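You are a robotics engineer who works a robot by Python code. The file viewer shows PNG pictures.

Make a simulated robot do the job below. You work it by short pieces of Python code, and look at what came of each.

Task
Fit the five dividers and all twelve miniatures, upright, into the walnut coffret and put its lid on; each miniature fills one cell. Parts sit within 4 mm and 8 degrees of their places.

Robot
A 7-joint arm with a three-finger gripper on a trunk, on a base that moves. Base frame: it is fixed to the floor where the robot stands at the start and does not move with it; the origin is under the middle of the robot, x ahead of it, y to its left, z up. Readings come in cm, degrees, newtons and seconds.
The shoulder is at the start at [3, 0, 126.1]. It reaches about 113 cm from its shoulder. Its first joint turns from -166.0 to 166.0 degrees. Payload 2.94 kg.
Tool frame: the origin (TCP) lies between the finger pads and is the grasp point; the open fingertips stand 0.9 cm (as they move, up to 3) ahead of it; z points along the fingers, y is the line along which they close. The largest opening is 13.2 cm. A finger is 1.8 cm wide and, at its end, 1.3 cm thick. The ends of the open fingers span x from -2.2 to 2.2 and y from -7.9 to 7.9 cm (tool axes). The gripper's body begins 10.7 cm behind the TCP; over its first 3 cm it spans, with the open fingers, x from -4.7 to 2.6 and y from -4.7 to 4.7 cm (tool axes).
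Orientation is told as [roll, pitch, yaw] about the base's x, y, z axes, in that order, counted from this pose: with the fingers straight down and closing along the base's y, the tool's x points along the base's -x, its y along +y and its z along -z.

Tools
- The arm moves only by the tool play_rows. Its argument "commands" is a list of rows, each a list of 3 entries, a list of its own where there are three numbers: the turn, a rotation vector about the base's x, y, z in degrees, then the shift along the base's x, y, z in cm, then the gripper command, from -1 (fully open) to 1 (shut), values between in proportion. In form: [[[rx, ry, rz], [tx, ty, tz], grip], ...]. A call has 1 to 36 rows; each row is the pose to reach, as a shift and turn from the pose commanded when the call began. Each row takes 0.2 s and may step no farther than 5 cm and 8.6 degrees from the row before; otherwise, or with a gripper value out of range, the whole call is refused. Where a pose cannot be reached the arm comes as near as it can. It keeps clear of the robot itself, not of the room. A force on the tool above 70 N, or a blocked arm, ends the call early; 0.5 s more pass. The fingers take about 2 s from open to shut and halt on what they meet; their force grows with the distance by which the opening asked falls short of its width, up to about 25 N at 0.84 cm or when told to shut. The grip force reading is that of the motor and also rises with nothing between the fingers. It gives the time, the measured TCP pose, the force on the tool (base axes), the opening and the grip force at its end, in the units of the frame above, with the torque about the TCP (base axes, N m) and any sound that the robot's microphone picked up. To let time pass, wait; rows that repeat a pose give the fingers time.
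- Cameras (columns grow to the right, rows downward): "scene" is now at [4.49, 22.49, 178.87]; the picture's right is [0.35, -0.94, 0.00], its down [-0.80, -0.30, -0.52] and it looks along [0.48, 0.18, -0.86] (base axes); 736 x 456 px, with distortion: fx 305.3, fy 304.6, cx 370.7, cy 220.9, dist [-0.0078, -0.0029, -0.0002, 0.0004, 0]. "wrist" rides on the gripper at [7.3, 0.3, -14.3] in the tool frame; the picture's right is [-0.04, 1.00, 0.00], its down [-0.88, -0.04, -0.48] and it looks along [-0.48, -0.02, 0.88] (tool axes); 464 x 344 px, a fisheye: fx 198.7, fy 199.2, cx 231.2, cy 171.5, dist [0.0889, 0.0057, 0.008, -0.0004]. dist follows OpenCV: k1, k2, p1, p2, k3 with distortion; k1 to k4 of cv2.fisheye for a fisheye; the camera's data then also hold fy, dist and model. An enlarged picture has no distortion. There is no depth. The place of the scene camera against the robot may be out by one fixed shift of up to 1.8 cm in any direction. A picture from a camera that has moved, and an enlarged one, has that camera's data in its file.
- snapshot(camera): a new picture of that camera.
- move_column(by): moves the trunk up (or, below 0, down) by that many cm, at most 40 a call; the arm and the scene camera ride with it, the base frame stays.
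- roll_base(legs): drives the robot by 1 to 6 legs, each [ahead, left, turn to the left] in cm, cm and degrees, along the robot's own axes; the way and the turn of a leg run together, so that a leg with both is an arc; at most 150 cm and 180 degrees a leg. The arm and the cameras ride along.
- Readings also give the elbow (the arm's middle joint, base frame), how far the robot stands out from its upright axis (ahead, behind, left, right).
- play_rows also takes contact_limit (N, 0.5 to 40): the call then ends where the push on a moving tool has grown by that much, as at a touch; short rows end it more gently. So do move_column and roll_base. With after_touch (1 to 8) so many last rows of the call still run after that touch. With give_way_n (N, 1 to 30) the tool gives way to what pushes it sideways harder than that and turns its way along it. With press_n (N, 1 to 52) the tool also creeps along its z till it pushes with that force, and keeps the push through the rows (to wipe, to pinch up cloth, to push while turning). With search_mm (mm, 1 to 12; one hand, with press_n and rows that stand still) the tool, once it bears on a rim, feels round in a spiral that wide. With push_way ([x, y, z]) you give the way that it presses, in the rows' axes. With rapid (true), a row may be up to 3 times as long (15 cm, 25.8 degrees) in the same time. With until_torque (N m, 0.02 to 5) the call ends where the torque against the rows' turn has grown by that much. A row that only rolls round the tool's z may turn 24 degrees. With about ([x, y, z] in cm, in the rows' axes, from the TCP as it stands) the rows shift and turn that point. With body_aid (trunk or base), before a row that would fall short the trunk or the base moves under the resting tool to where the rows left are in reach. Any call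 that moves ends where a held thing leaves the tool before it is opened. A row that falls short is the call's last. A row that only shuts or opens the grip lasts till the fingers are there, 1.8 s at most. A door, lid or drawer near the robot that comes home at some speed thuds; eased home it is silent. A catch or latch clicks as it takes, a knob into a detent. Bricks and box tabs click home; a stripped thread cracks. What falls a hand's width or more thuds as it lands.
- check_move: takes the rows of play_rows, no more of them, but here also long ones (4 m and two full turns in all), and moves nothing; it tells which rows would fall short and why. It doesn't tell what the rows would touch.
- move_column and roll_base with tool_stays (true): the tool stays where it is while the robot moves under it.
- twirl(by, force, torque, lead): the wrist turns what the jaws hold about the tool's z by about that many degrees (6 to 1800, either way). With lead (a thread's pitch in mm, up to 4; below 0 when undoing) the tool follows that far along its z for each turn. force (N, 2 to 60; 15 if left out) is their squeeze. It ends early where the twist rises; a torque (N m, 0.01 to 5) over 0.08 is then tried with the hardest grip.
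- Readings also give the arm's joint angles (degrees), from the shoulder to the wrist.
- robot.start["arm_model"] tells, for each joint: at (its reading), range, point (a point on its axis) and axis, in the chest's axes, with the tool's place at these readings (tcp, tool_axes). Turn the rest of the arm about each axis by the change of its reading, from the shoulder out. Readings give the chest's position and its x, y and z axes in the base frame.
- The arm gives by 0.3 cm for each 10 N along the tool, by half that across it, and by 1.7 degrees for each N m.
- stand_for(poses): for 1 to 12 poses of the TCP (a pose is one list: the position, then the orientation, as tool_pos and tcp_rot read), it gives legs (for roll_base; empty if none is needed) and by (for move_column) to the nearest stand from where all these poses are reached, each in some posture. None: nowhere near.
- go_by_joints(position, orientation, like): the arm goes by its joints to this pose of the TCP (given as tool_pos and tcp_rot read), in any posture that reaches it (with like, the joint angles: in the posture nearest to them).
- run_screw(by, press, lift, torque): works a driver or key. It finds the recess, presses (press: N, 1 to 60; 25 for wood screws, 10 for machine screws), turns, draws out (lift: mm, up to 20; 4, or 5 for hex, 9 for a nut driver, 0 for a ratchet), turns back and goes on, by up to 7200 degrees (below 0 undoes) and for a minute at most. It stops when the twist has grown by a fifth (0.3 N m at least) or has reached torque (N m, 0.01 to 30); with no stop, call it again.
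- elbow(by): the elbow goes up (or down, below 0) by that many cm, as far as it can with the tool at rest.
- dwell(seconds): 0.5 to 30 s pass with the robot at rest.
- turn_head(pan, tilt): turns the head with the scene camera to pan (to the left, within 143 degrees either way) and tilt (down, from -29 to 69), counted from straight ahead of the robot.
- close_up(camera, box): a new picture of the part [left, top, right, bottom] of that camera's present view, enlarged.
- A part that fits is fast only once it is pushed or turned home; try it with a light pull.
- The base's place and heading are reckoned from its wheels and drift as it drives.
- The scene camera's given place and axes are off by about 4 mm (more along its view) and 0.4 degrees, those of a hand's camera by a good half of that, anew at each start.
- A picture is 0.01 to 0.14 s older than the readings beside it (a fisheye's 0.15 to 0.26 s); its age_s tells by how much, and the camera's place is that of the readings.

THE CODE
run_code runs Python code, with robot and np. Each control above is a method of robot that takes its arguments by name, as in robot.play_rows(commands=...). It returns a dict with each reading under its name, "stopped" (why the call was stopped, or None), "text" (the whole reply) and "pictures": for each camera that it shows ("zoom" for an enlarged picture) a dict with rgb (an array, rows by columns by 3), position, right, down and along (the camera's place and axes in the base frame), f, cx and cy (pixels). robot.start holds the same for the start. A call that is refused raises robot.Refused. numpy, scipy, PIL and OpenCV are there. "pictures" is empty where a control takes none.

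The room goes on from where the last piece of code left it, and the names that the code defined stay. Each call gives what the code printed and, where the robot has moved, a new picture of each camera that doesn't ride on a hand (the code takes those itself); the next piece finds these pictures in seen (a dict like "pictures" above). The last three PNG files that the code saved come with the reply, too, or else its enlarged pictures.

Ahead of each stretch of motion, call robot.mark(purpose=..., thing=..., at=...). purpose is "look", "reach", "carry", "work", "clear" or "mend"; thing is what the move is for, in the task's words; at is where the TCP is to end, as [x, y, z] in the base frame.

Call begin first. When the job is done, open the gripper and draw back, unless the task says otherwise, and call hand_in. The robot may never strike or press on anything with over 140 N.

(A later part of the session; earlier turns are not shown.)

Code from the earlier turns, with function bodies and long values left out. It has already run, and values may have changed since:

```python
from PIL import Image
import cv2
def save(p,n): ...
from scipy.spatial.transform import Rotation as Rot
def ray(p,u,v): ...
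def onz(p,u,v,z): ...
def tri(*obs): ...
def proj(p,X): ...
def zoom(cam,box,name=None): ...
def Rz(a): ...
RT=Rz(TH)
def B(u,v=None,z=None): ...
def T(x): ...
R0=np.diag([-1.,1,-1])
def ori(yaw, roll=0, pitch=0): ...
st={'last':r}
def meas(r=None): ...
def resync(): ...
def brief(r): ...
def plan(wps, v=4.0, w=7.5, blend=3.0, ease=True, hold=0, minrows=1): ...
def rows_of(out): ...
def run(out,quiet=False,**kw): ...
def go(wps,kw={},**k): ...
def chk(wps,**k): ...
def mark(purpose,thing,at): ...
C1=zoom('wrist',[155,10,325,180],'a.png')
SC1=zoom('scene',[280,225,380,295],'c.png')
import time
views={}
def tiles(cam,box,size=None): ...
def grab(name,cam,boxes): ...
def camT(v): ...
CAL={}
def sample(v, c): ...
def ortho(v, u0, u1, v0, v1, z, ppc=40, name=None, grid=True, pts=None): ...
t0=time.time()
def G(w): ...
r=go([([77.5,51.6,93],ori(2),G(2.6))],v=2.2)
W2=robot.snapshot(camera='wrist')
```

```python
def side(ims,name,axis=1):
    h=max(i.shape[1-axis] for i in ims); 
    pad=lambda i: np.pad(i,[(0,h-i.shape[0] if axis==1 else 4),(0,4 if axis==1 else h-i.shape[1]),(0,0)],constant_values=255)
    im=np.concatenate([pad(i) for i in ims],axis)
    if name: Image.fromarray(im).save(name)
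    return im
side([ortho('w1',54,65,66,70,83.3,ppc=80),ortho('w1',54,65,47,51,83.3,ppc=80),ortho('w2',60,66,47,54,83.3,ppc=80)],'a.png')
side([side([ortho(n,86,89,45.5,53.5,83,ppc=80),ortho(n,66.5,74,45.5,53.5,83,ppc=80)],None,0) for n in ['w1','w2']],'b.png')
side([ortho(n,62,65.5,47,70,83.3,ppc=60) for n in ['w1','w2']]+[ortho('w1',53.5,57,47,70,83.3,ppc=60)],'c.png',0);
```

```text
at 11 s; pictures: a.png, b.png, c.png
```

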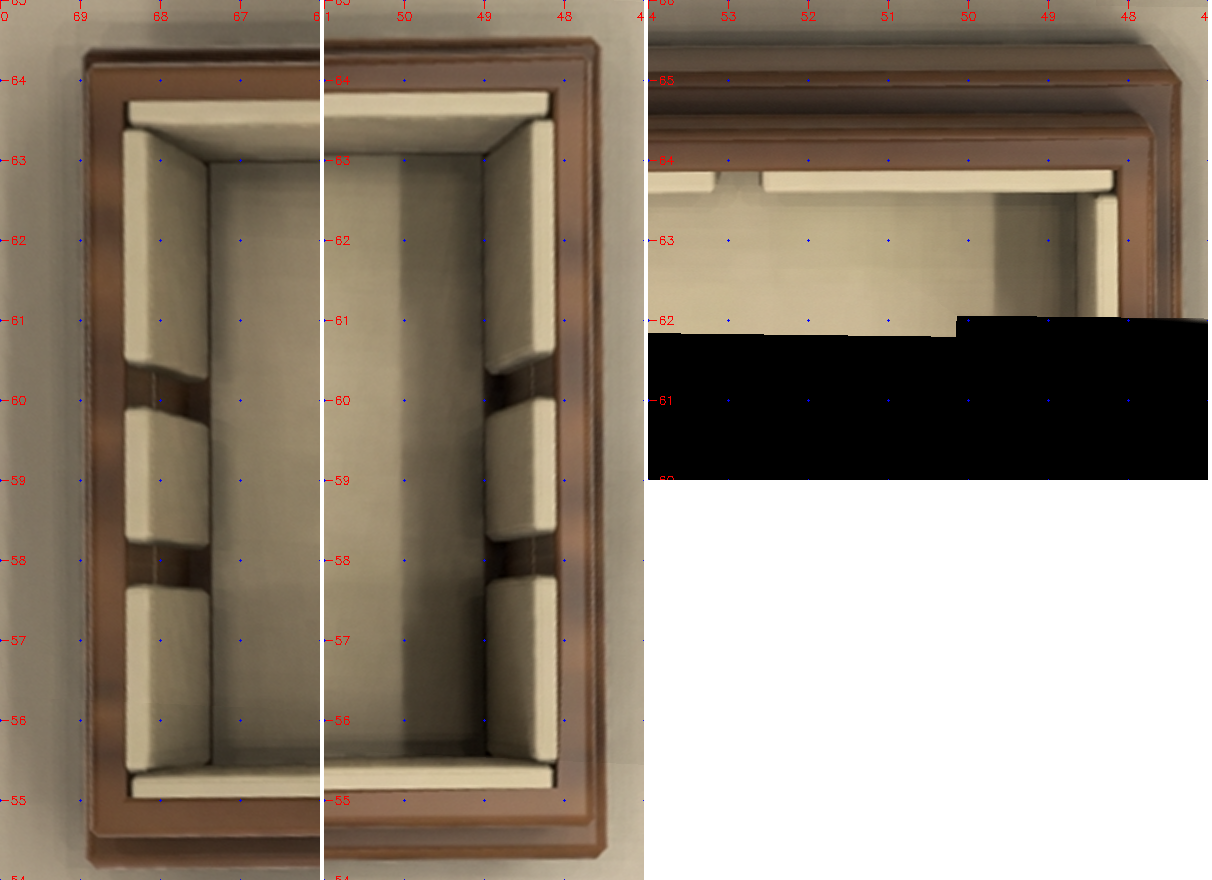

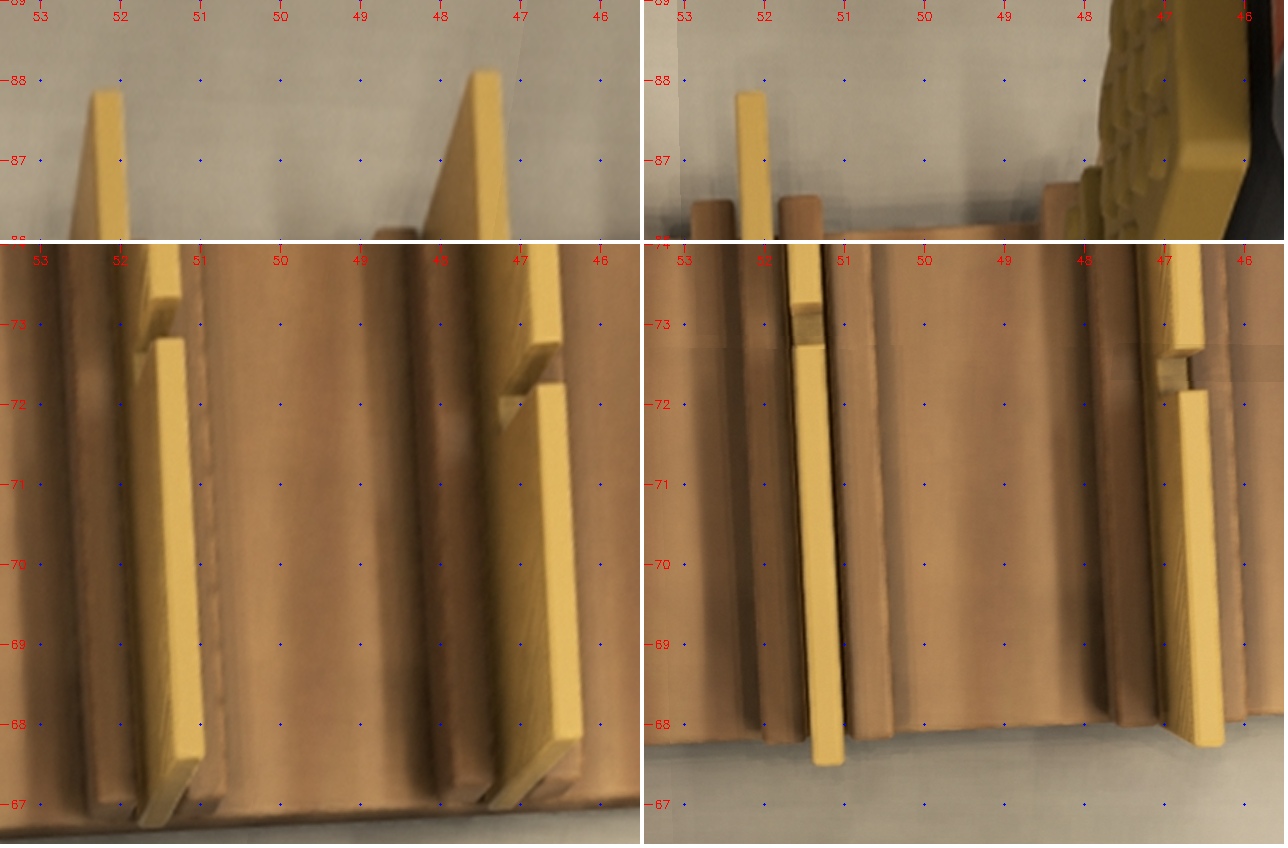

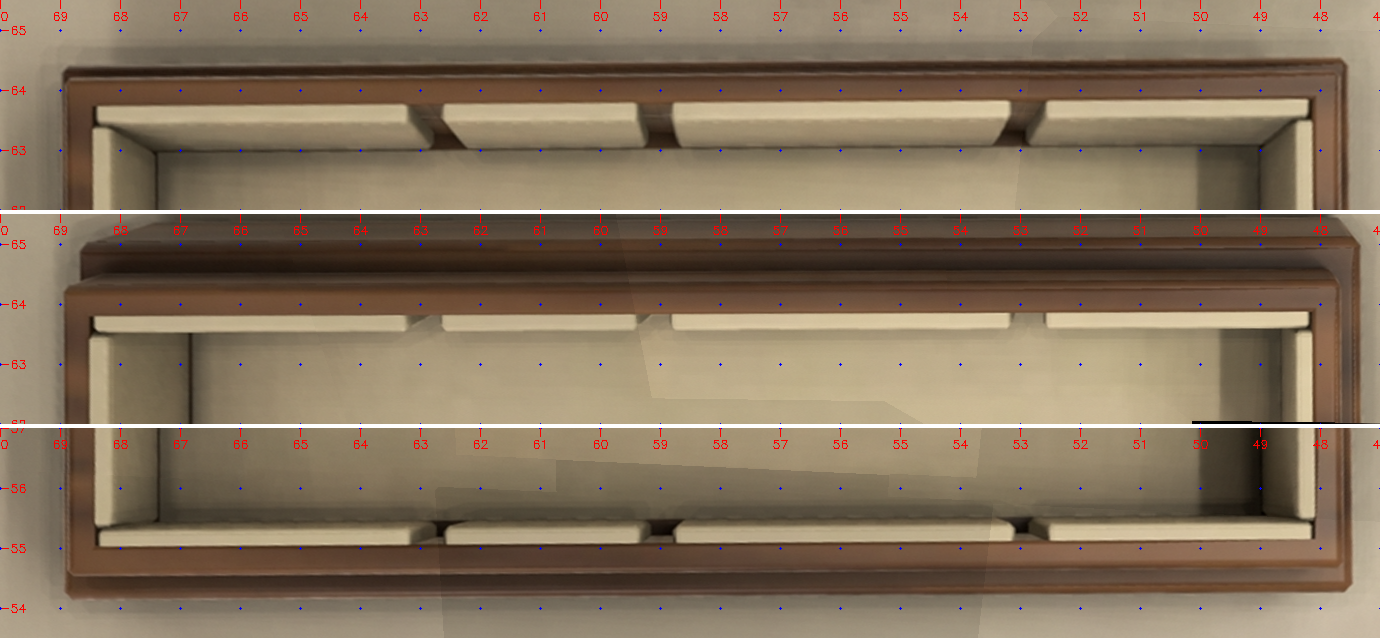

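```python
print(st['last']['text'])
MOUNT=[]
def wsnap(name=None):
    s=robot.snapshot(camera='wrist')['pictures']['wrist']
    if name: save(s,name)
    P,R=meas(); Rt=R.as_matrix()@R0; M=np.stack([s['right'],s['down'],s['along']],1)
    d=Rt.T@(np.array(s['position'])-P); MOUNT.append((d,Rt.T@M)); print('cam T',T(s['position']),'in tool',d)
    return s
resync()
mark('reach','first long divider',[77.57,51.65,84.75])
r=go([([77.57,51.65,89],ori(2.7),None),([77.57,51.65,84.75],ori(2.7),G(1.8))],v=1.6,kw=dict(contact_limit=8))
s=wsnap()
p=zoom('wrist',[185,110,295,220],'b.png')
p=zoom('scene',[300,170,380,225],'c.png')
```

```text
time_s: 11.1
tool_pos: [55.01, 74.75, 93.16]
tcp_rot: [0.2, 0.1, 22.1]
ft_force: [0.0, -0.2, -0.5]
torque: [0.03, 0.01, -0.01]
finger_gap: 2.6
grasp_force: 0.1
joint angles: [-0.3, 27.9, 33.9, 85.2, 0.3, 32.8, 14.4]
elbow: [33.98, 58.56, 152.98]
joints allow a turn about the tool's z of: [150.0, -180.0]
trunk travel left (down, up): [-32.5, 21.5]
robot x, y, heading: [5.2, 37.62, 36.4]
stands out: [67.0, 29.1, 27.5, 27.0]
chest position: [6.0, 38.19, 125.99]
chest axes: [[0.8049, 0.5934, -0.0053], [-0.5934, 0.8049, -0.0009], [0.0037, 0.0039, 1.0]]
head pan, tilt: [-25.0, 60.0]
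t 15.5 T [77.31 51.61 84.76] rpy [-0.4  0.1  2.6] err [-0.26 -0.04  0.01] F [-0.75  0.28 -0.9 ] M [-0.   -0.03  0.02] gap 1.78 gf 0.1 q [-0.9, 36.6, 36.0, 80.1, -0.7, 27.1, 15.1]   ["joints allow a turn about the tool's z of: [150.0, -180.0]"]
cam T [70.35 51.72 99.08] in tool [  6.97   0.33 -14.31]
at 16 s; pictures: scene, b.png, c.png
```

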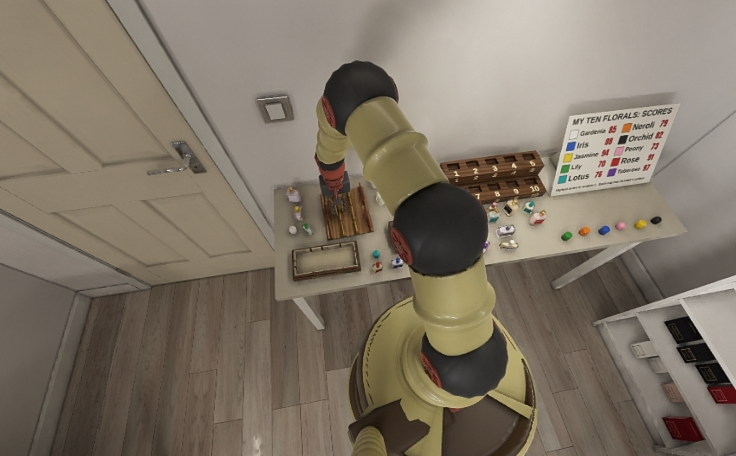

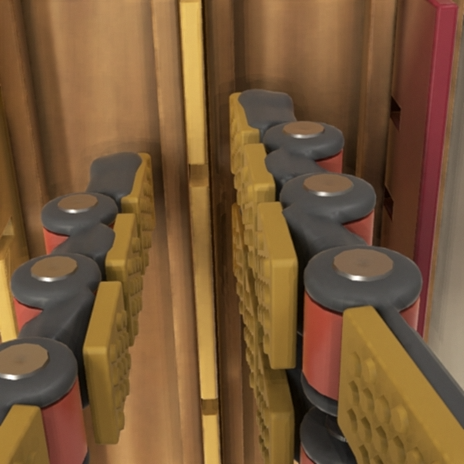

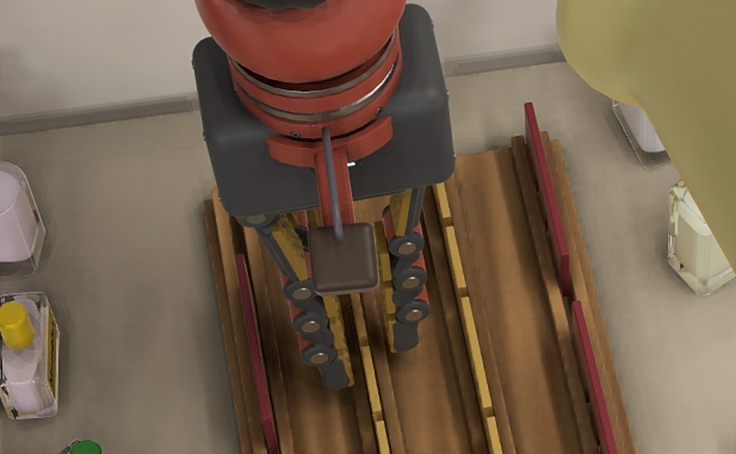

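```python
grab('w3','wrist',[[150,0,330,215]])
side([ortho('w3',64,90,45,58,83.3,ppc=40),ortho('w2',64,90,45,58,83.3,ppc=40)],'a.png')
mark('reach','first long divider',[77.57,51.7,84.75])
r=go([([77.57,51.7,84.75],None,1.0)])
r=robot.dwell(seconds=0.5) if r['grasp_force']<5 else r; st['last']=r; brief(r)
s=wsnap()
p=zoom('wrist',[185,110,295,220],'b.png')
```

```text
t 16.7 T [77.44 51.67 84.81] rpy [-0.1  0.   2.6] err [-0.13 -0.03  0.06] F [ 0.14  0.38 -0.3 ] M [-0.03  0.    0.  ] gap 0.41 gf 22.8 q [-0.8, 36.5, 36.1, 80.3, 0.2, 26.8, 14.2]   ["joints allow a turn about the tool's z of: [150.0, -180.0]"]
t 16.7 T [77.44 51.67 84.81] rpy [-0.1  0.   2.6] err [-0.13 -0.03  0.06] F [ 0.14  0.38 -0.3 ] M [-0.03  0.    0.  ] gap 0.41 gf 22.8 q [-0.8, 36.5, 36.1, 80.3, 0.2, 26.8, 14.2]   ["joints allow a turn about the tool's z of: [150.0, -180.0]"]
cam T [70.26 51.69 99.12] in tool [  7.18   0.32 -14.31]
at 17 s; pictures: scene, a.png, b.png
```

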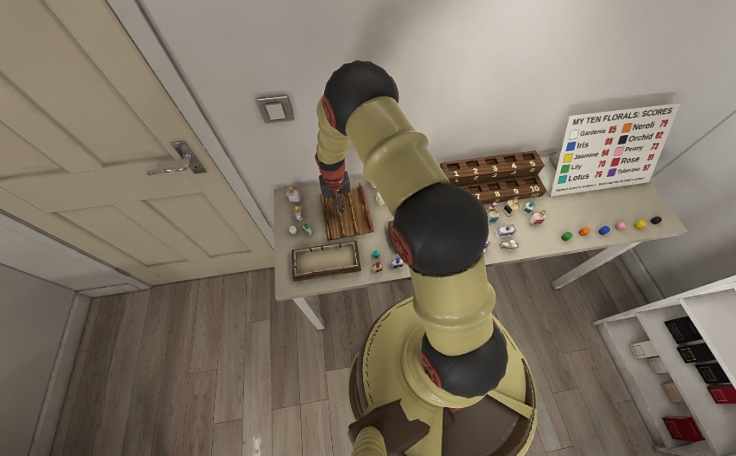

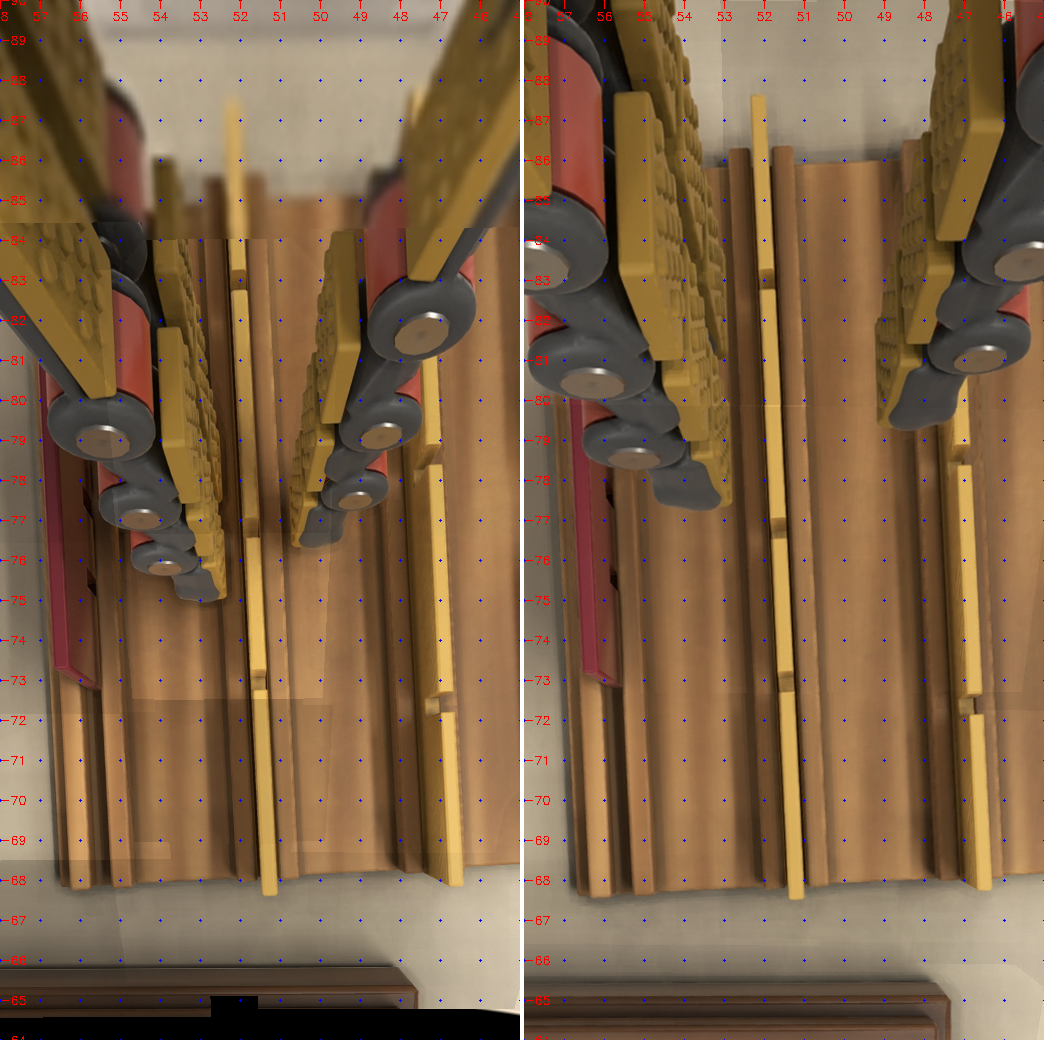

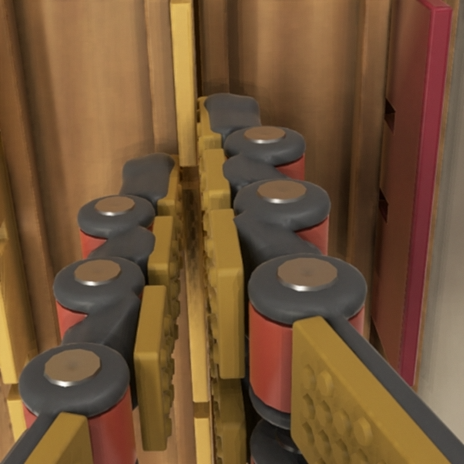

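```python
grab('w3b','wrist',[[190,10,270,280]])
mark('carry','first long divider',[60.26,58.29,85.4])
wps=[([77.57,51.7,92.5],ori(2.7),None),([60.26,58.29,92.5],ori(-89.65),None),([60.26,58.29,88.4],ori(-89.65),None)]
r=go(wps,v=3,w=7,blend=2.0)
s=wsnap('w.png')
grab('w4','wrist',[[165,5,300,215]])
grab('s4','scene',[[285,215,370,285]])
ortho('w4',53,66,46,72,83.3,ppc=50,name='a.png')
p=zoom('scene',[280,215,380,290],'c.png')
```

```text
t 20.9 T [60.34 58.52 88.37] rpy [ -0.2   0.  -89.3] err [ 0.08  0.23 -0.03] F [ 0.42 -0.58  0.4 ] M [ 0.02  0.03 -0.01] gap 0.41 gf 22.8 q [-15.3, 19.5, 43.6, 99.6, 0.5, 17.2, 120.3]   ["joints allow a turn about the tool's z of: [50.0, -290.0]"]
cam T [ 60.71  65.81 102.76] in tool [  7.29   0.41 -14.39]
at 21 s; pictures: scene, w.png, a.png, c.png
```

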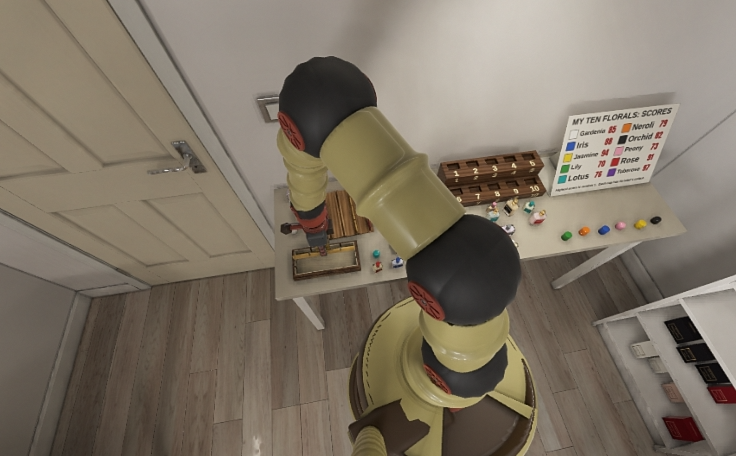

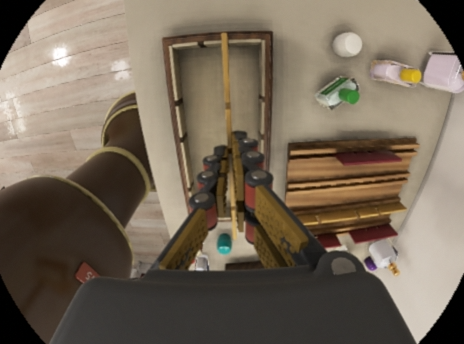

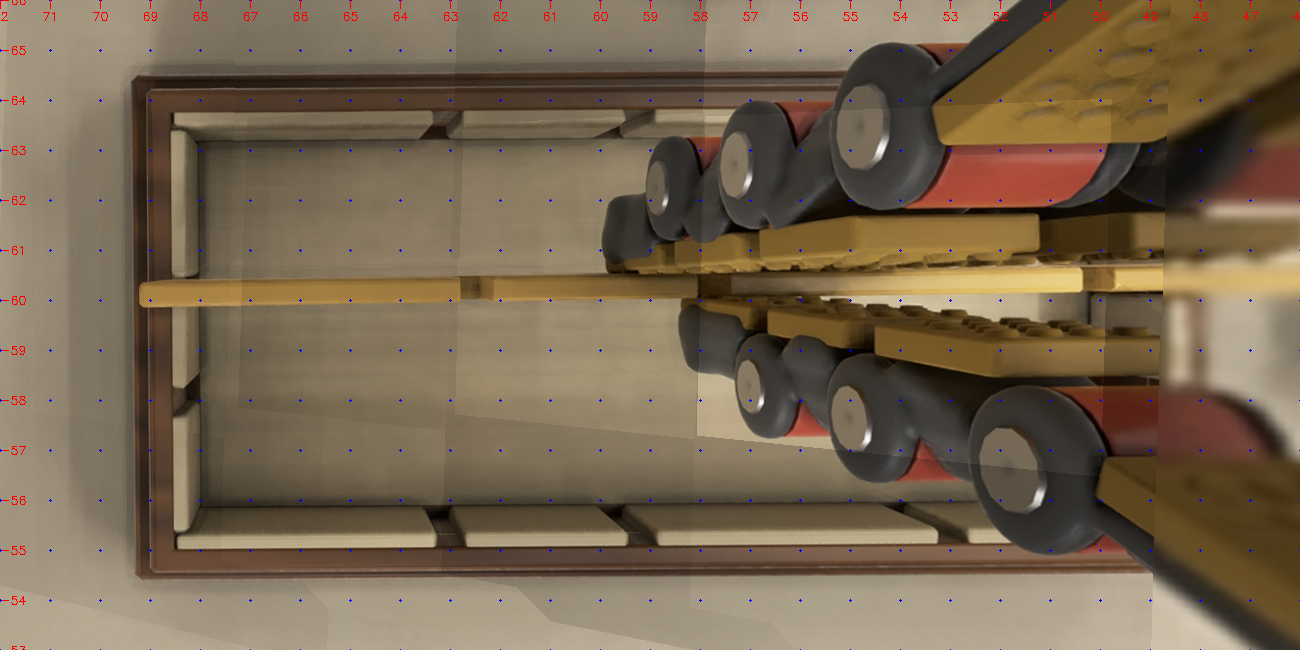

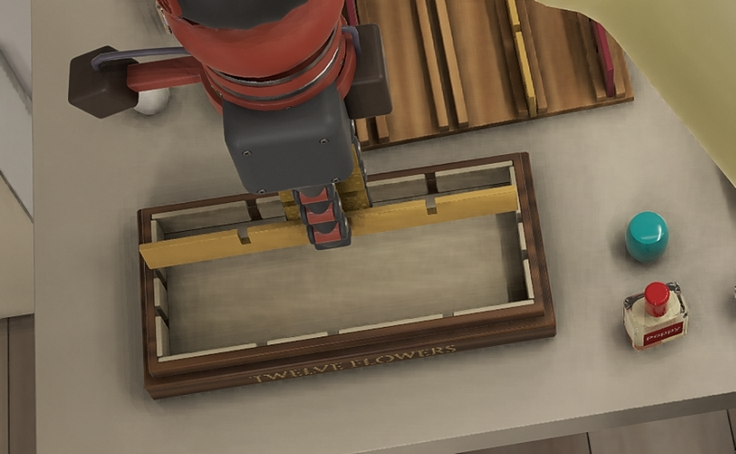

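```python
from scipy.optimize import least_squares
from scipy.ndimage import gaussian_filter1d
ZR=83.3; HL=10.165; HW=4.36
COF=np.array([59.46,58.29,0.35])
def c2t(a,b,z,c=None):
    c=COF if c is None else c
    t=np.radians(c[2]); a=np.asarray(a,float); b=np.asarray(b,float)
    return np.stack(np.broadcast_arrays(c[0]+a*np.cos(t)-b*np.sin(t),c[1]+a*np.sin(t)+b*np.cos(t),z),-1)
def t2c(X,c=None):
    c=COF if c is None else c
    X=np.array(X,float); t=np.radians(c[2]); du=X[...,0]-c[0]; dv=X[...,1]-c[1]
    return np.stack([du*np.cos(t)+dv*np.sin(t),-du*np.sin(t)+dv*np.cos(t)],-1)
def profiles(v,X,N,rng,step=0.01,tw=0.1):
    o,M=camT(v); s=np.arange(-rng,rng+1e-6,step); Tn=np.cross(N,[0,0,1.]); acc=0
    for k in (-1,0,1):
        Pp=X[:,None]+s[None,:,None]*N[:,None]+k*tw*Tn[:,None]
        acc=acc+sample(v,(Pp-o)@M).astype(float)/3
    return s,acc
def fitcof(name,c0=None,rng=0.45,zfree=False,verbose=True):
    v=views[name]; c=np.array(COF if c0 is None else c0,float); o,M=camT(v); dz=0
    bs=[b for b in np.arange(-9.7,9.8,0.3) if min(abs(b-g) for g in (4.61,0.79,-5.44))>0.5]
    As=[a for a in np.arange(-3.8,3.85,0.2) if min(abs(a-g) for g in (0.8,-1.44))>0.45]
    ab=np.array([[s*HW,b] for s in (1,-1) for b in bs]+[[a,s*HL] for s in (1,-1) for a in As])
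    nn=np.array([[-s,0] for s in (1,-1) for b in bs]+[[0,-s] for s in (1,-1) for a in As],float)
    for it,rg in enumerate((rng,0.15)):
        X=c2t(ab[:,0],ab[:,1],ZR+dz,c); N=c2t(nn[:,0],nn[:,1],0,[0,0,c[2]])
        s,pr=profiles(v,X,N,rg+0.15); g=gaussian_filter1d(pr[...,1]+pr[...,2],2.5,axis=1,order=1)
        g[:,:15]=0; g[:,-15:]=0
        k=g.argmax(1); i=np.arange(len(k)); a=pr[i,np.minimum(k+12,len(s)-1)]; b=pr[i,np.maximum(k-12,0)]
        ok=(a[:,2]>0.6*a[:,0])&(a[:,0]>a[:,2]+8)&(a[:,1]>1.45*b[:,1])&(b[:,0]>b[:,1]+8)&(b[:,0]<1.9*b[:,1])&(a[:,0]>105)
        Y=X+s[k][:,None]*N
        def res(p):
            zz=ZR+(p[3] if zfree else 0); Yz=o+(Y-o)*((zz-o[2])/(Y[:,2]-o[2]))[:,None]
            return np.r_[(((t2c(Yz,p)-ab)*nn).sum(1))[ok],(p[:2]-c[:2])*0.02,(p[2]-c[2])*0.005,p[3]*0.01]
        f=least_squares(res,np.r_[c,dz],loss='cauchy',f_scale=0.03); c=f.x[:3]; dz=f.x[3] if zfree else 0
    e=f.fun[:-4]; cnt=[int((ok&(nn[:,j]==s)).sum()) for j in (0,1) for s in (-1,1)]
    if verbose: print(name,'cof',c,'dz %.2f'%dz,'n far,near,left,right',cnt,'mad %.3f'%np.median(abs(e)))
    v['cof']=c
    return c
for n in ['w1','w2','w4','s1','s4']:
    if n[0]=='w': fitcof(n); fitcof(n,zfree=True)
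def tcp_from_cam(v):
    s=v['full'] if 'full' in v else v
    o=T(s['position']); M=np.stack([T(s['right']),T(s['down']),T(s['along'])],1)
    Mm=np.array([[-0.0445,-0.879,-0.4746],[0.999,-0.0384,-0.0225],[0.0016,-0.4751,0.8799]]); Rt=M@np.linalg.inv(Mm)
    return o-Rt@np.array([7.24,0.31,-14.34]),Rot.from_matrix(Rt@R0).as_euler('xyz',degrees=True)
print(tcp_from_cam(views['w4']),tcp_from_cam(views['w3b']),tcp_from_cam(views['w3']))
def strip(name,z,X0,X1,n=40,rng=0.6,col='gold'):
    # centre line of a divider's top edge between two points
    v=views[name]; X=np.linspace([*X0,z],[*X1,z],n); d=(X[-1]-X[0]); d/=np.linalg.norm(d); N=np.tile(np.cross([0,0,1.],d),(n,1))
    s,pr=profiles(v,X,N,rng,tw=0.04)
    f=pr[...,0]+pr[...,1]-1.5*pr[...,2] if col=='gold' else pr[...,0]*1.5-2*pr[...,1]
    g=gaussian_filter1d(f,2,axis=1,order=1); k1=g.argmax(1); k2=g.argmin(1)
    return X+((s[k1]+s[k2])/2)[:,None]*N, s[k2]-s[k1]
c,w=strip('w4',86.96,(60.25,68.3),(60.45,53),n=25); print(np.c_[c[:,:2],w])
ortho('w4',57,64,46,72,86.96,ppc=50,name='a.png');
```

```text
w1 cof [59.45 58.28  0.34] dz 0.00 n far,near,left,right [56, 56, 29, 29] mad 0.008
w1 cof [59.45 58.28  0.35] dz -0.02 n far,near,left,right [56, 56, 29, 29] mad 0.003
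w2 cof [59.48 58.33  0.21] dz 0.00 n far,near,left,right [56, 0, 13, 7] mad 0.000
w2 cof [59.49 58.3   0.21] dz 0.06 n far,near,left,right [56, 0, 13, 7] mad 0.000
w4 cof [59.46 58.4   0.43] dz 0.00 n far,near,left,right [29, 44, 29, 4] mad 0.001
w4 cof [59.46 58.4   0.43] dz 0.00 n far,near,left,right [29, 44, 29, 4] mad 0.001
(array([60.48, 58.55, 88.43]), array([ -0.08,  -0.07, -89.2 ])) (array([77.49, 51.77, 84.77]), array([0.18, 0.04, 2.73])) (array([77.6 , 51.67, 84.74]), array([-0.32, -0.02,  2.72]))
[[60.24 68.3   0.43]
 [60.26 67.66  0.44]
 [60.26 67.02  0.43]
 [60.25 66.39  0.36]
 [60.26 65.75  0.37]
 [60.26 65.11  0.36]
 [60.27 64.47  0.36]
 [60.27 63.84  0.35]
 [60.4  63.2  -0.25]
 [60.3  62.56  0.35]
 [60.32 61.92  0.37]
 [60.32 61.29  0.36]
 [60.71 60.65  0.17]
 [60.64 60.02  0.14]
 [60.36 59.37 -0.43]
 [60.71 58.74  0.21]
 [60.28 58.1  -0.7 ]
 [60.44 57.46 -0.47]
 [60.63 56.83 -0.13]
 [60.69 56.19 -0.07]
 [60.7  55.55 -0.09]
 [60.46 54.91  0.44]
 [60.48 54.28  0.45]
 [60.46 53.64  0.39]
 [60.5  53.    0.44]]
at 21 s; pictures: a.png
```

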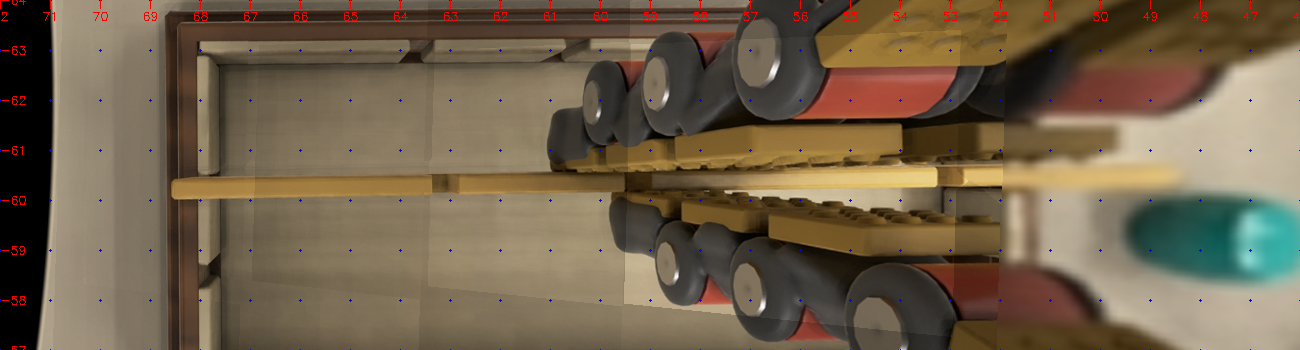

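```python
def cmdT():
    return T(st['P']),(Rot.from_matrix(RT).inv()*st['R']).as_euler('xyz',degrees=True)
def rel(d,dyaw=0,g=None):
    return (T(st['P'])+np.array(d,float), Rot.from_euler('z',dyaw,degrees=True)*st['R'], g)
mark('carry','first long divider',[60.12,58.17,85.2])
r=go([rel([-0.14,-0.12,-0.55],-0.54),rel([-0.14,-0.12,-3.35],-0.54)],v=0.4,blend=0.1,kw=dict(contact_limit=5))
s=wsnap()
grab('w5','wrist',[[165,5,300,240]])
fitcof('w5'); print(tcp_from_cam(views['w5']))
ortho('w5',53,66,46,72,83.7,ppc=50,name='a.png')
p=zoom('scene',[280,215,380,290],'c.png')
```

```text
t 23.4 T [60.06 58.32 85.14] rpy [ -0.2  -0.1 -89.8] err [-0.06  0.15  0.09] F [-0.03 -0.09 -0.3 ] M [ 0.04 -0.01  0.01] gap 0.41 gf 23.4 q [-15.2, 23.0, 45.1, 97.4, 0.7, 14.4, 120.6]   ["joints allow a turn about the tool's z of: [50.0, -290.0]"]
cam T [60.59 65.63 99.47] in tool [  7.28   0.5  -14.34]
w5 cof [59.44 58.34  0.44] dz 0.00 n far,near,left,right [31, 46, 29, 12] mad 0.013
(array([60.29, 58.36, 85.14]), array([ -0.08,  -0.1 , -89.72]))
at 23 s; pictures: scene, a.png, c.png
```

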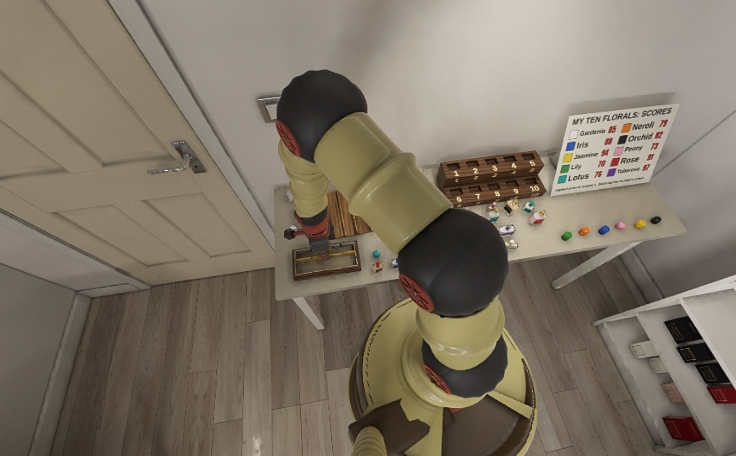

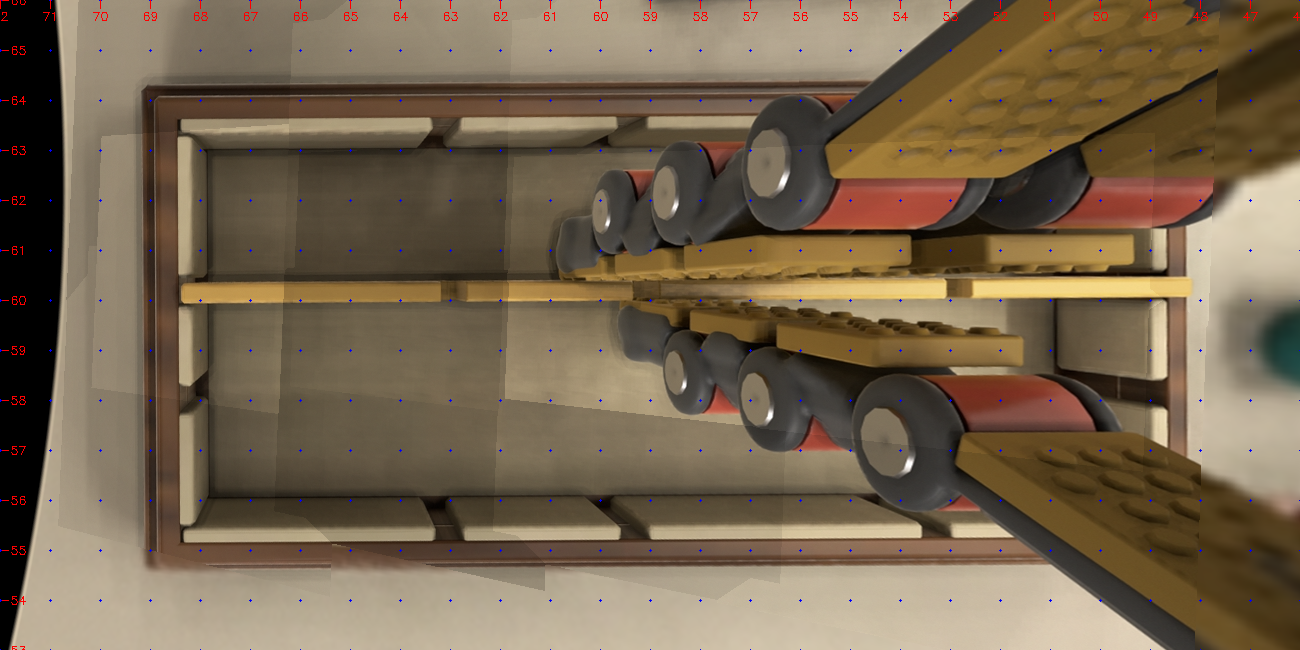

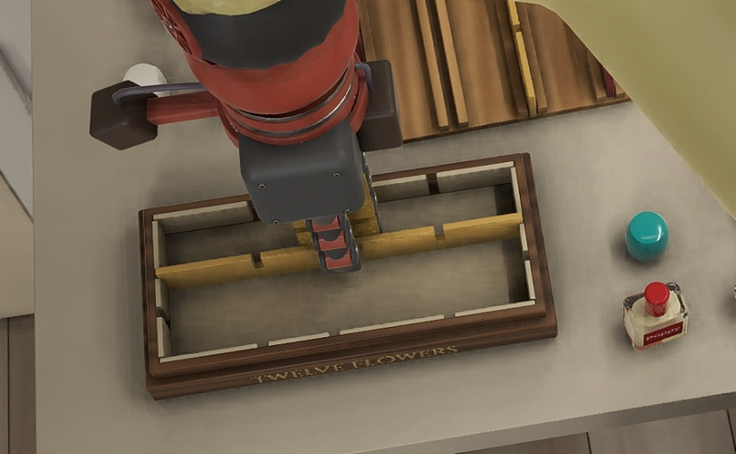

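```python
Pb,Rb=st['P'].copy(),st['R']
r=go([rel([0,0,-0.8])],v=0.15,ease=False,kw=dict(contact_limit=3))
s=wsnap(); print(tcp_from_cam(s))
p=zoom('scene',[280,215,380,290],'c.png')
```

```text
t 24.4 T [60.18 58.44 85.1 ] rpy [ -0.1   0.1 -89.8] err [0.06 0.27 0.85] F [-0.14  0.48  0.2 ] M [0.08 0.01 0.  ] gap 0.41 gf 22.2 q [-15.2, 23.1, 45.0, 97.3, 0.7, 14.4, 120.6] STOP stopped in row 3: the force on the tool changed by as much as was asked; the commanded pose now lies on the row's line, as far along as the tool got ["joints allow a turn about the tool's z of: [50.0, -290.0]", "stopped in row 3: the force on the tool changed by as much as was asked; the commanded pose now lies on the row's line, as far along as the tool got"]
cam T [60.66 65.61 99.36] in tool [  7.19   0.47 -14.25]
(array([60.33, 58.36, 85.03]), array([ -0.16,  -0.04, -89.8 ]))
at 24 s; pictures: scene, c.png
```

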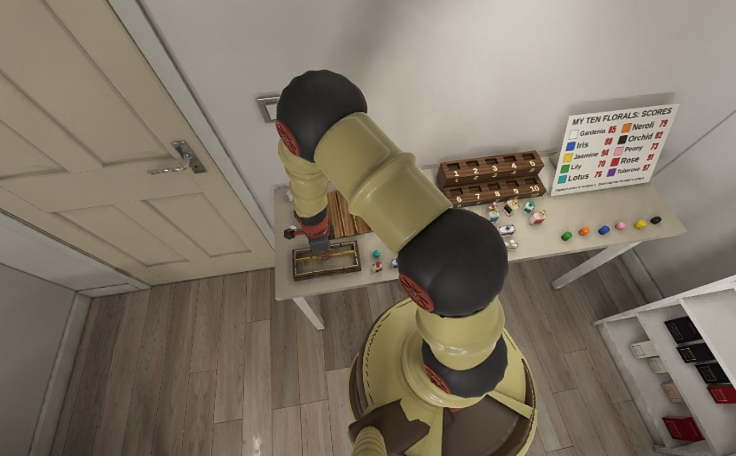

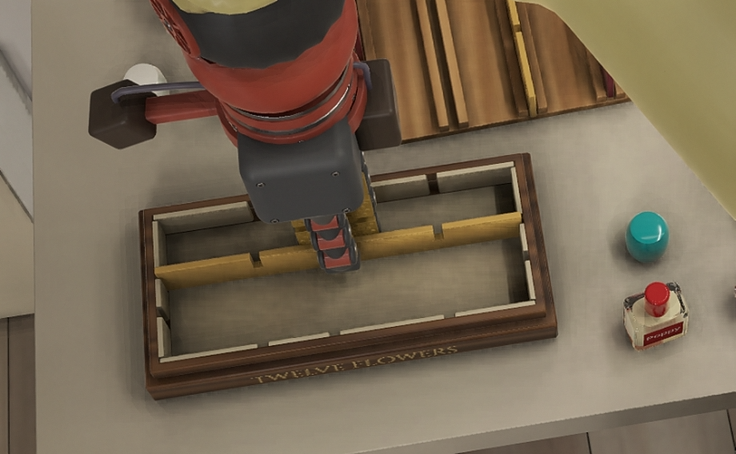

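```python
def sync(s=None):
    s=s or robot.snapshot(camera='wrist')['pictures']['wrist']
    P,e=tcp_from_cam(s); Pm,Rm=meas(); em=(Rot.from_matrix(RT).inv()*Rm).as_euler('xyz',degrees=True)
    em[2]=e[2]+(em[2]-e[2]+180)%360-180
    st['P']=B(0.7*P+0.3*T(Pm)); e=0.7*e+0.3*em; st['R']=ori(e[2],e[0],e[1]); return T(st['P']),e
print(sync())
mark('clear','first long divider',[60.3,58.4,89.5])
r=go([rel([0,0,0],0,G(1.5))],kw={})
mark('reach','second long divider',[77.8,47.05,88.5])
p0=T(st['P'])
r=go([([p0[0],p0[1],91],None,None),([77.8,47.05,91],ori(2.9),G(1.8)),([77.8,47.05,88.5],ori(2.9),None)],v=3.5,w=8,blend=2.5)
grab('w6','wrist',[[165,5,300,240]]); print(tcp_from_cam(views['w6']))
ortho('w6',64,90,39,54,83.3,ppc=40,name='a.png')
p=zoom('scene',[280,215,380,290],'c.png')
```

```text
(array([60.29, 58.39, 85.05]), array([ -0.14,   0.  , -89.8 ]))
t 25.4 T [60.08 58.19 85.17] rpy [ -0.2   0.  -89.8] err [-0.21 -0.19  0.12] F [ 0.12  0.91 -0.2 ] M [0. 0. 0.] gap 1.48 gf 0.1 q [-15.2, 23.1, 45.0, 97.4, 0.4, 14.5, 120.9]   ['mean force: [0.18, -0.03, 0.43]', "joints allow a turn about the tool's z of: [50.0, -290.0]"]
t 29.1 T [77.6  47.02 88.64] rpy [ 0.  -0.1  2.3] err [-0.2  -0.03  0.14] F [-0.8  -0.45  0.3 ] M [-0.   -0.03  0.  ] gap 1.71 gf 0.1 q [3.6, 31.1, 36.3, 83.7, -0.1, 28.4, 10.3]   ["joints allow a turn about the tool's z of: [160.0, -180.0]"]
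(array([77.84, 47.08, 88.64]), array([-0.12, -0.21,  2.4 ]))
at 29 s; pictures: scene, a.png, c.png
```

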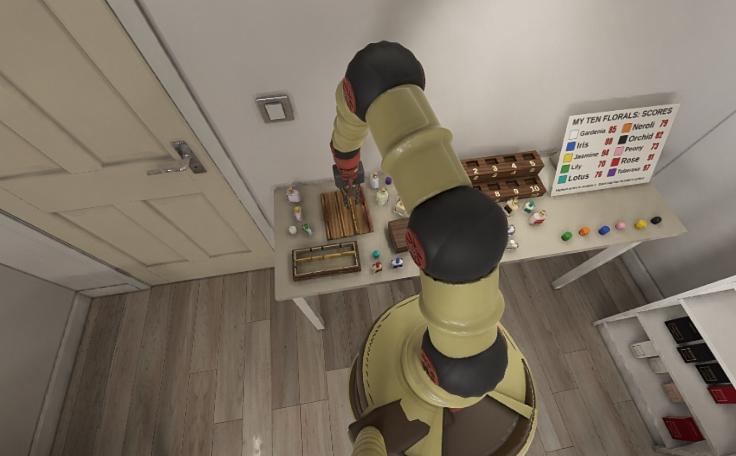

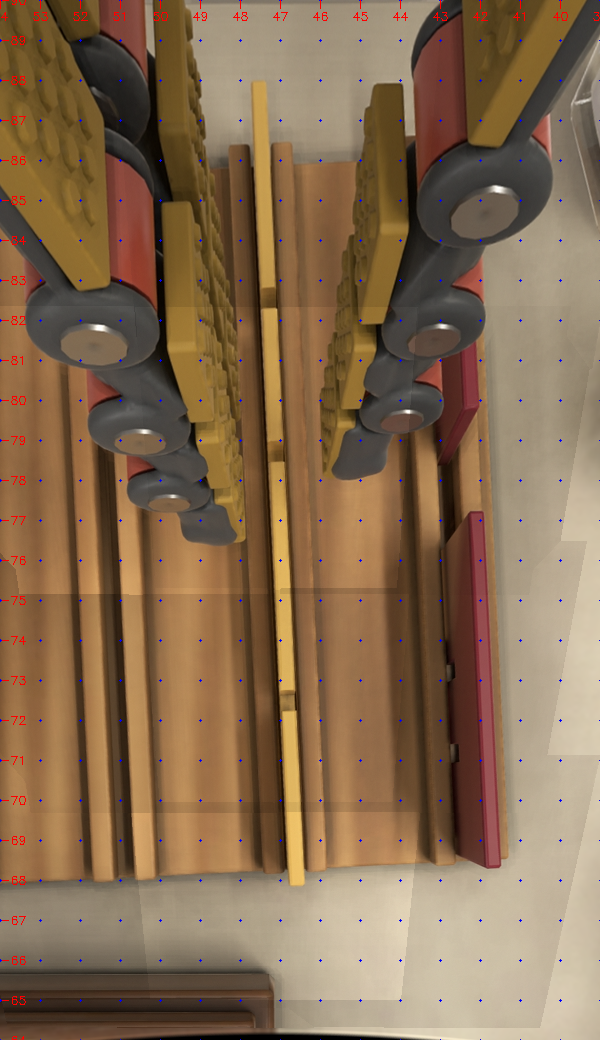

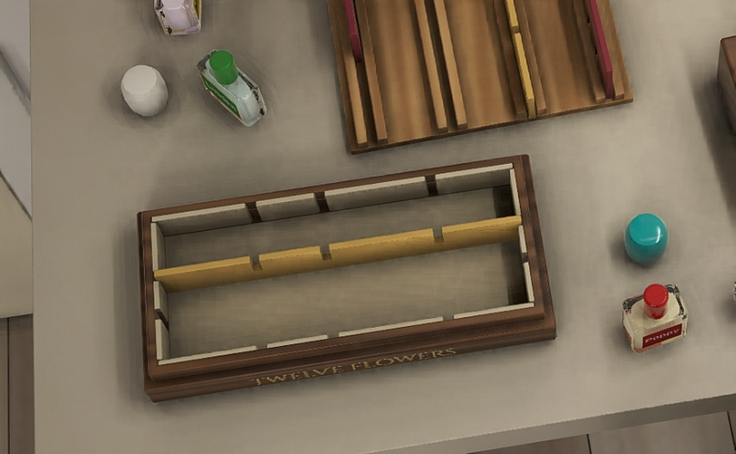

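```python
r=go([rel([0.08,0.04,-1],0.25),rel([0.08,0.04,-3.75],0.25)],v=1.6,blend=0.3,kw=dict(contact_limit=8))
assert not r['stopped']
r=go([rel([0,0,0],0,1.0)])
grab('w6b','wrist',[[190,10,270,280]]); print(tcp_from_cam(views['w6b']))
assert 0.2<r['finger_gap']<0.6
p0=T(st['P'])
mark('carry','second long divider',[58.0,58.3,85.2])
wps=[([p0[0],p0[1],92.5],None,None),([58.0,58.3,92.5],ori(90.6),None),([58.0,58.3,88.7],ori(90.6),None)]
r=go(wps,v=3,w=7,blend=2.0)
grab('w7','wrist',[[165,5,300,260]]); fitcof('w7'); print(tcp_from_cam(views['w7']))
zt=83.3+camT(views['w7'])[0][2]-camT(views['w6b'])[0][2]; print(zt)
side([ortho('w7',53,66,46,72,83.3,ppc=50),ortho('w7',55,61,46,72,zt,ppc=50)],'a.png',0)
p=zoom('scene',[280,215,380,290],'c.png')
```

```text
t 31.0 T [77.68 47.19 84.74] rpy [-0.2  0.1  2.8] err [-0.2   0.1  -0.01] F [-0.1   0.89 -0.3 ] M [-0.02  0.01  0.  ] gap 1.71 gf 0.0 q [3.5, 35.2, 37.3, 81.3, -0.2, 25.9, 10.1]   ["joints allow a turn about the tool's z of: [160.0, -180.0]"]
t 32.2 T [77.76 47.09 84.72] rpy [-0.2  0.1  2.8] err [-0.12 -0.   -0.03] F [-0.3  -0.53  0.7 ] M [-0.03  0.01  0.01] gap 0.39 gf 22.7 q [3.6, 35.2, 37.2, 81.3, -0.3, 26.0, 10.1]   ['mean force: [-0.09, -0.02, -0.08]', "joints allow a turn about the tool's z of: [160.0, -180.0]"]
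(array([77.79, 47.14, 84.75]), array([-0.09,  0.01,  2.95]))
t 36.3 T [57.8  58.35 88.86] rpy [ 0.1  0.  90.1] err [-0.2   0.05  0.16] F [-0.79  0.18  0.  ] M [ 0.01  0.04 -0.01] gap 0.39 gf 23.2 q [-16.8, 16.5, 45.1, 102.5, 0.5, 15.7, -57.7]   ["joints allow a turn about the tool's z of: [230.0, -110.0]"]
w7 cof [59.28 58.23  0.36] dz 0.00 n far,near,left,right [55, 30, 3, 29] mad 0.011
(array([57.71, 58.21, 88.95]), array([ 0.15, -0.02, 90.36]))
87.49999999999999
at 36 s; pictures: scene, a.png, c.png
```

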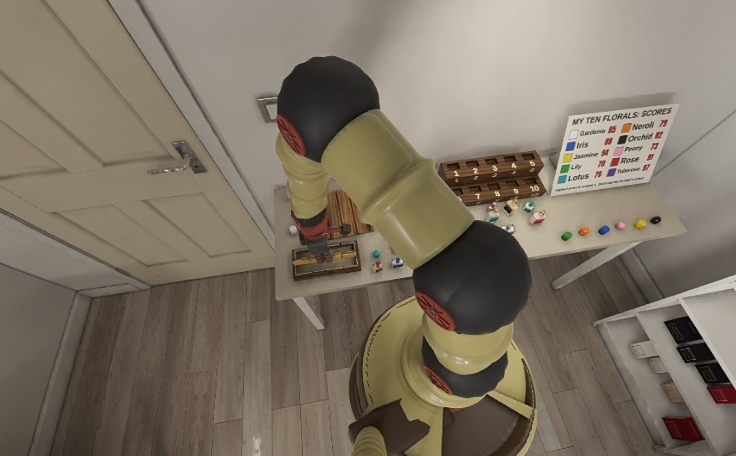

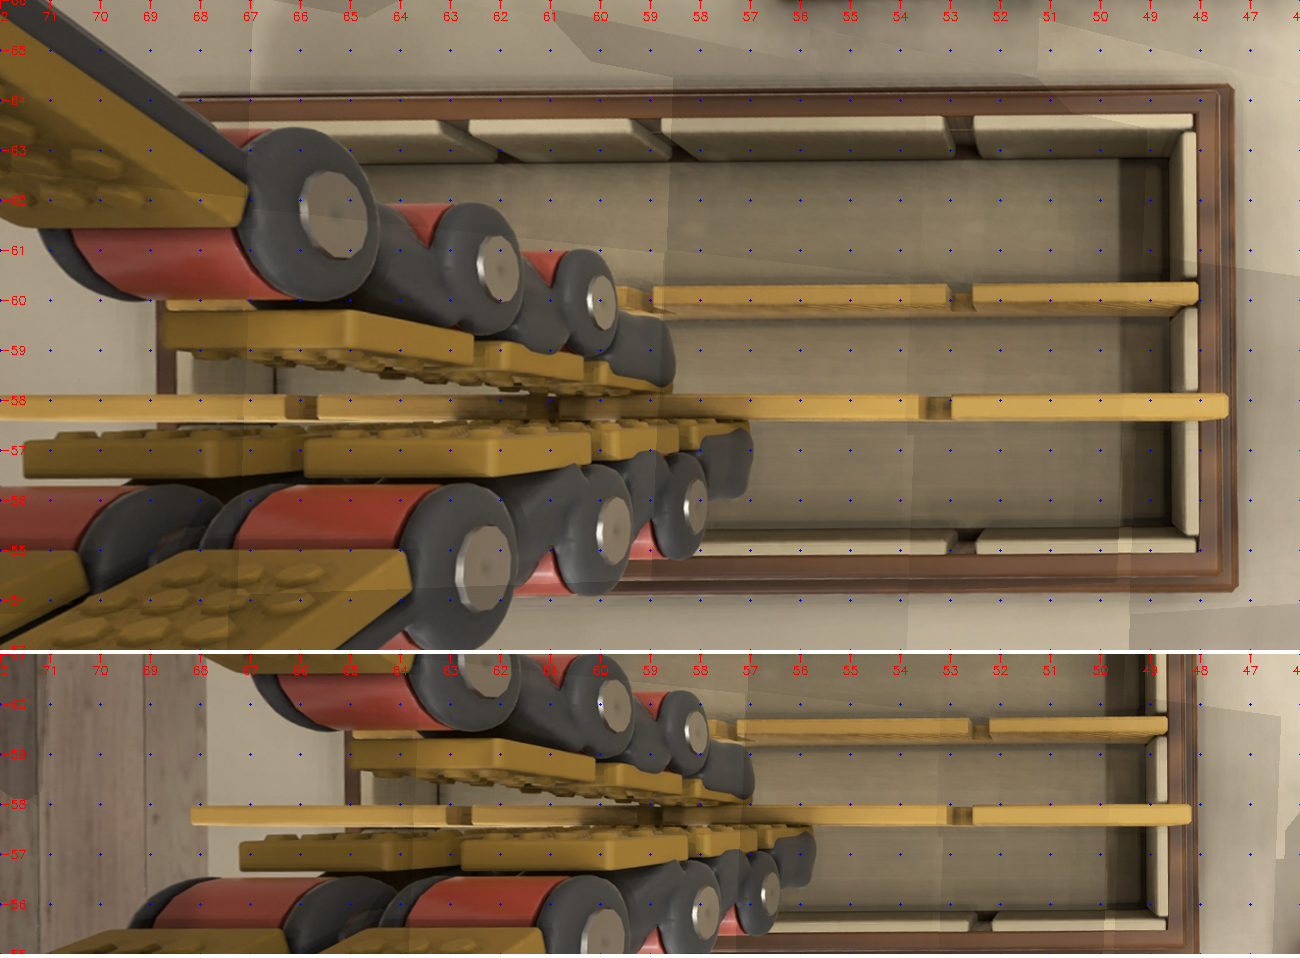

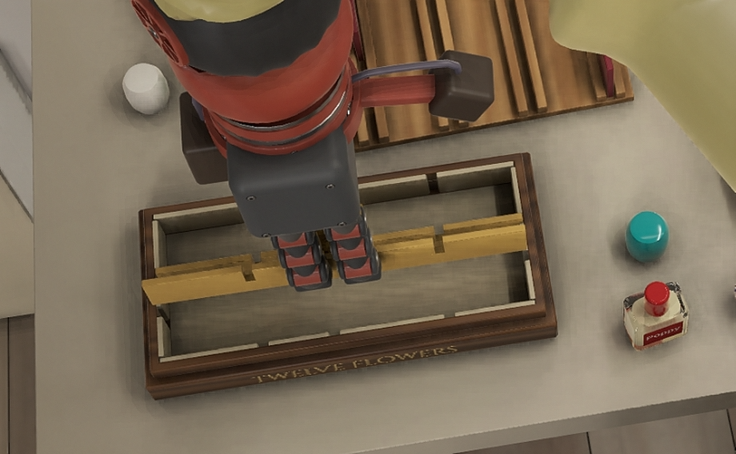

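```python
o=np.vstack([plan([rel([0.06,0.03,-0.8],0.3),rel([0.06,0.03,-3.7],0.3)],v=0.45,blend=0.1,ease=False)])
last=o[-1].copy()
o=np.vstack([o]+[last+np.array([0,0,-0.15*k,0,0,0,0]) for k in (1,2,3,4)])
r=run(o,contact_limit=4)
grab('w8','wrist',[[165,5,300,260]]); fitcof('w8'); print(tcp_from_cam(views['w8']))
ortho('w8',53,66,46,72,83.55,ppc=50,name='a.png')
p=zoom('scene',[280,215,380,290],'c.png')
```

```text
t 38.9 T [57.96 58.36 85.26] rpy [ 0.1  0.1 90.6] err [-0.1   0.03  0.86] F [ 0.11 -1.43  0.6 ] M [-0.   -0.01 -0.05] gap 0.39 gf 22.9 q [-16.7, 21.0, 46.6, 99.4, 0.4, 12.8, -58.1] STOP stopped in row 11: the force on the tool changed by as much as was asked; the commanded pose now lies on the row's line, as far along as the tool got ["joints allow a turn about the tool's z of: [230.0, -110.0]", "stopped in row 11: the force on the tool changed by as much as was asked; the commanded pose now lies on the row's line, as far along as the tool got"]
w8 cof [59.52 58.29  0.32] dz 0.00 n far,near,left,right [50, 29, 13, 29] mad 0.001
(array([58.08, 58.24, 85.25]), array([ 0.35,  0.05, 90.67]))
at 39 s; pictures: scene, a.png, c.png
```

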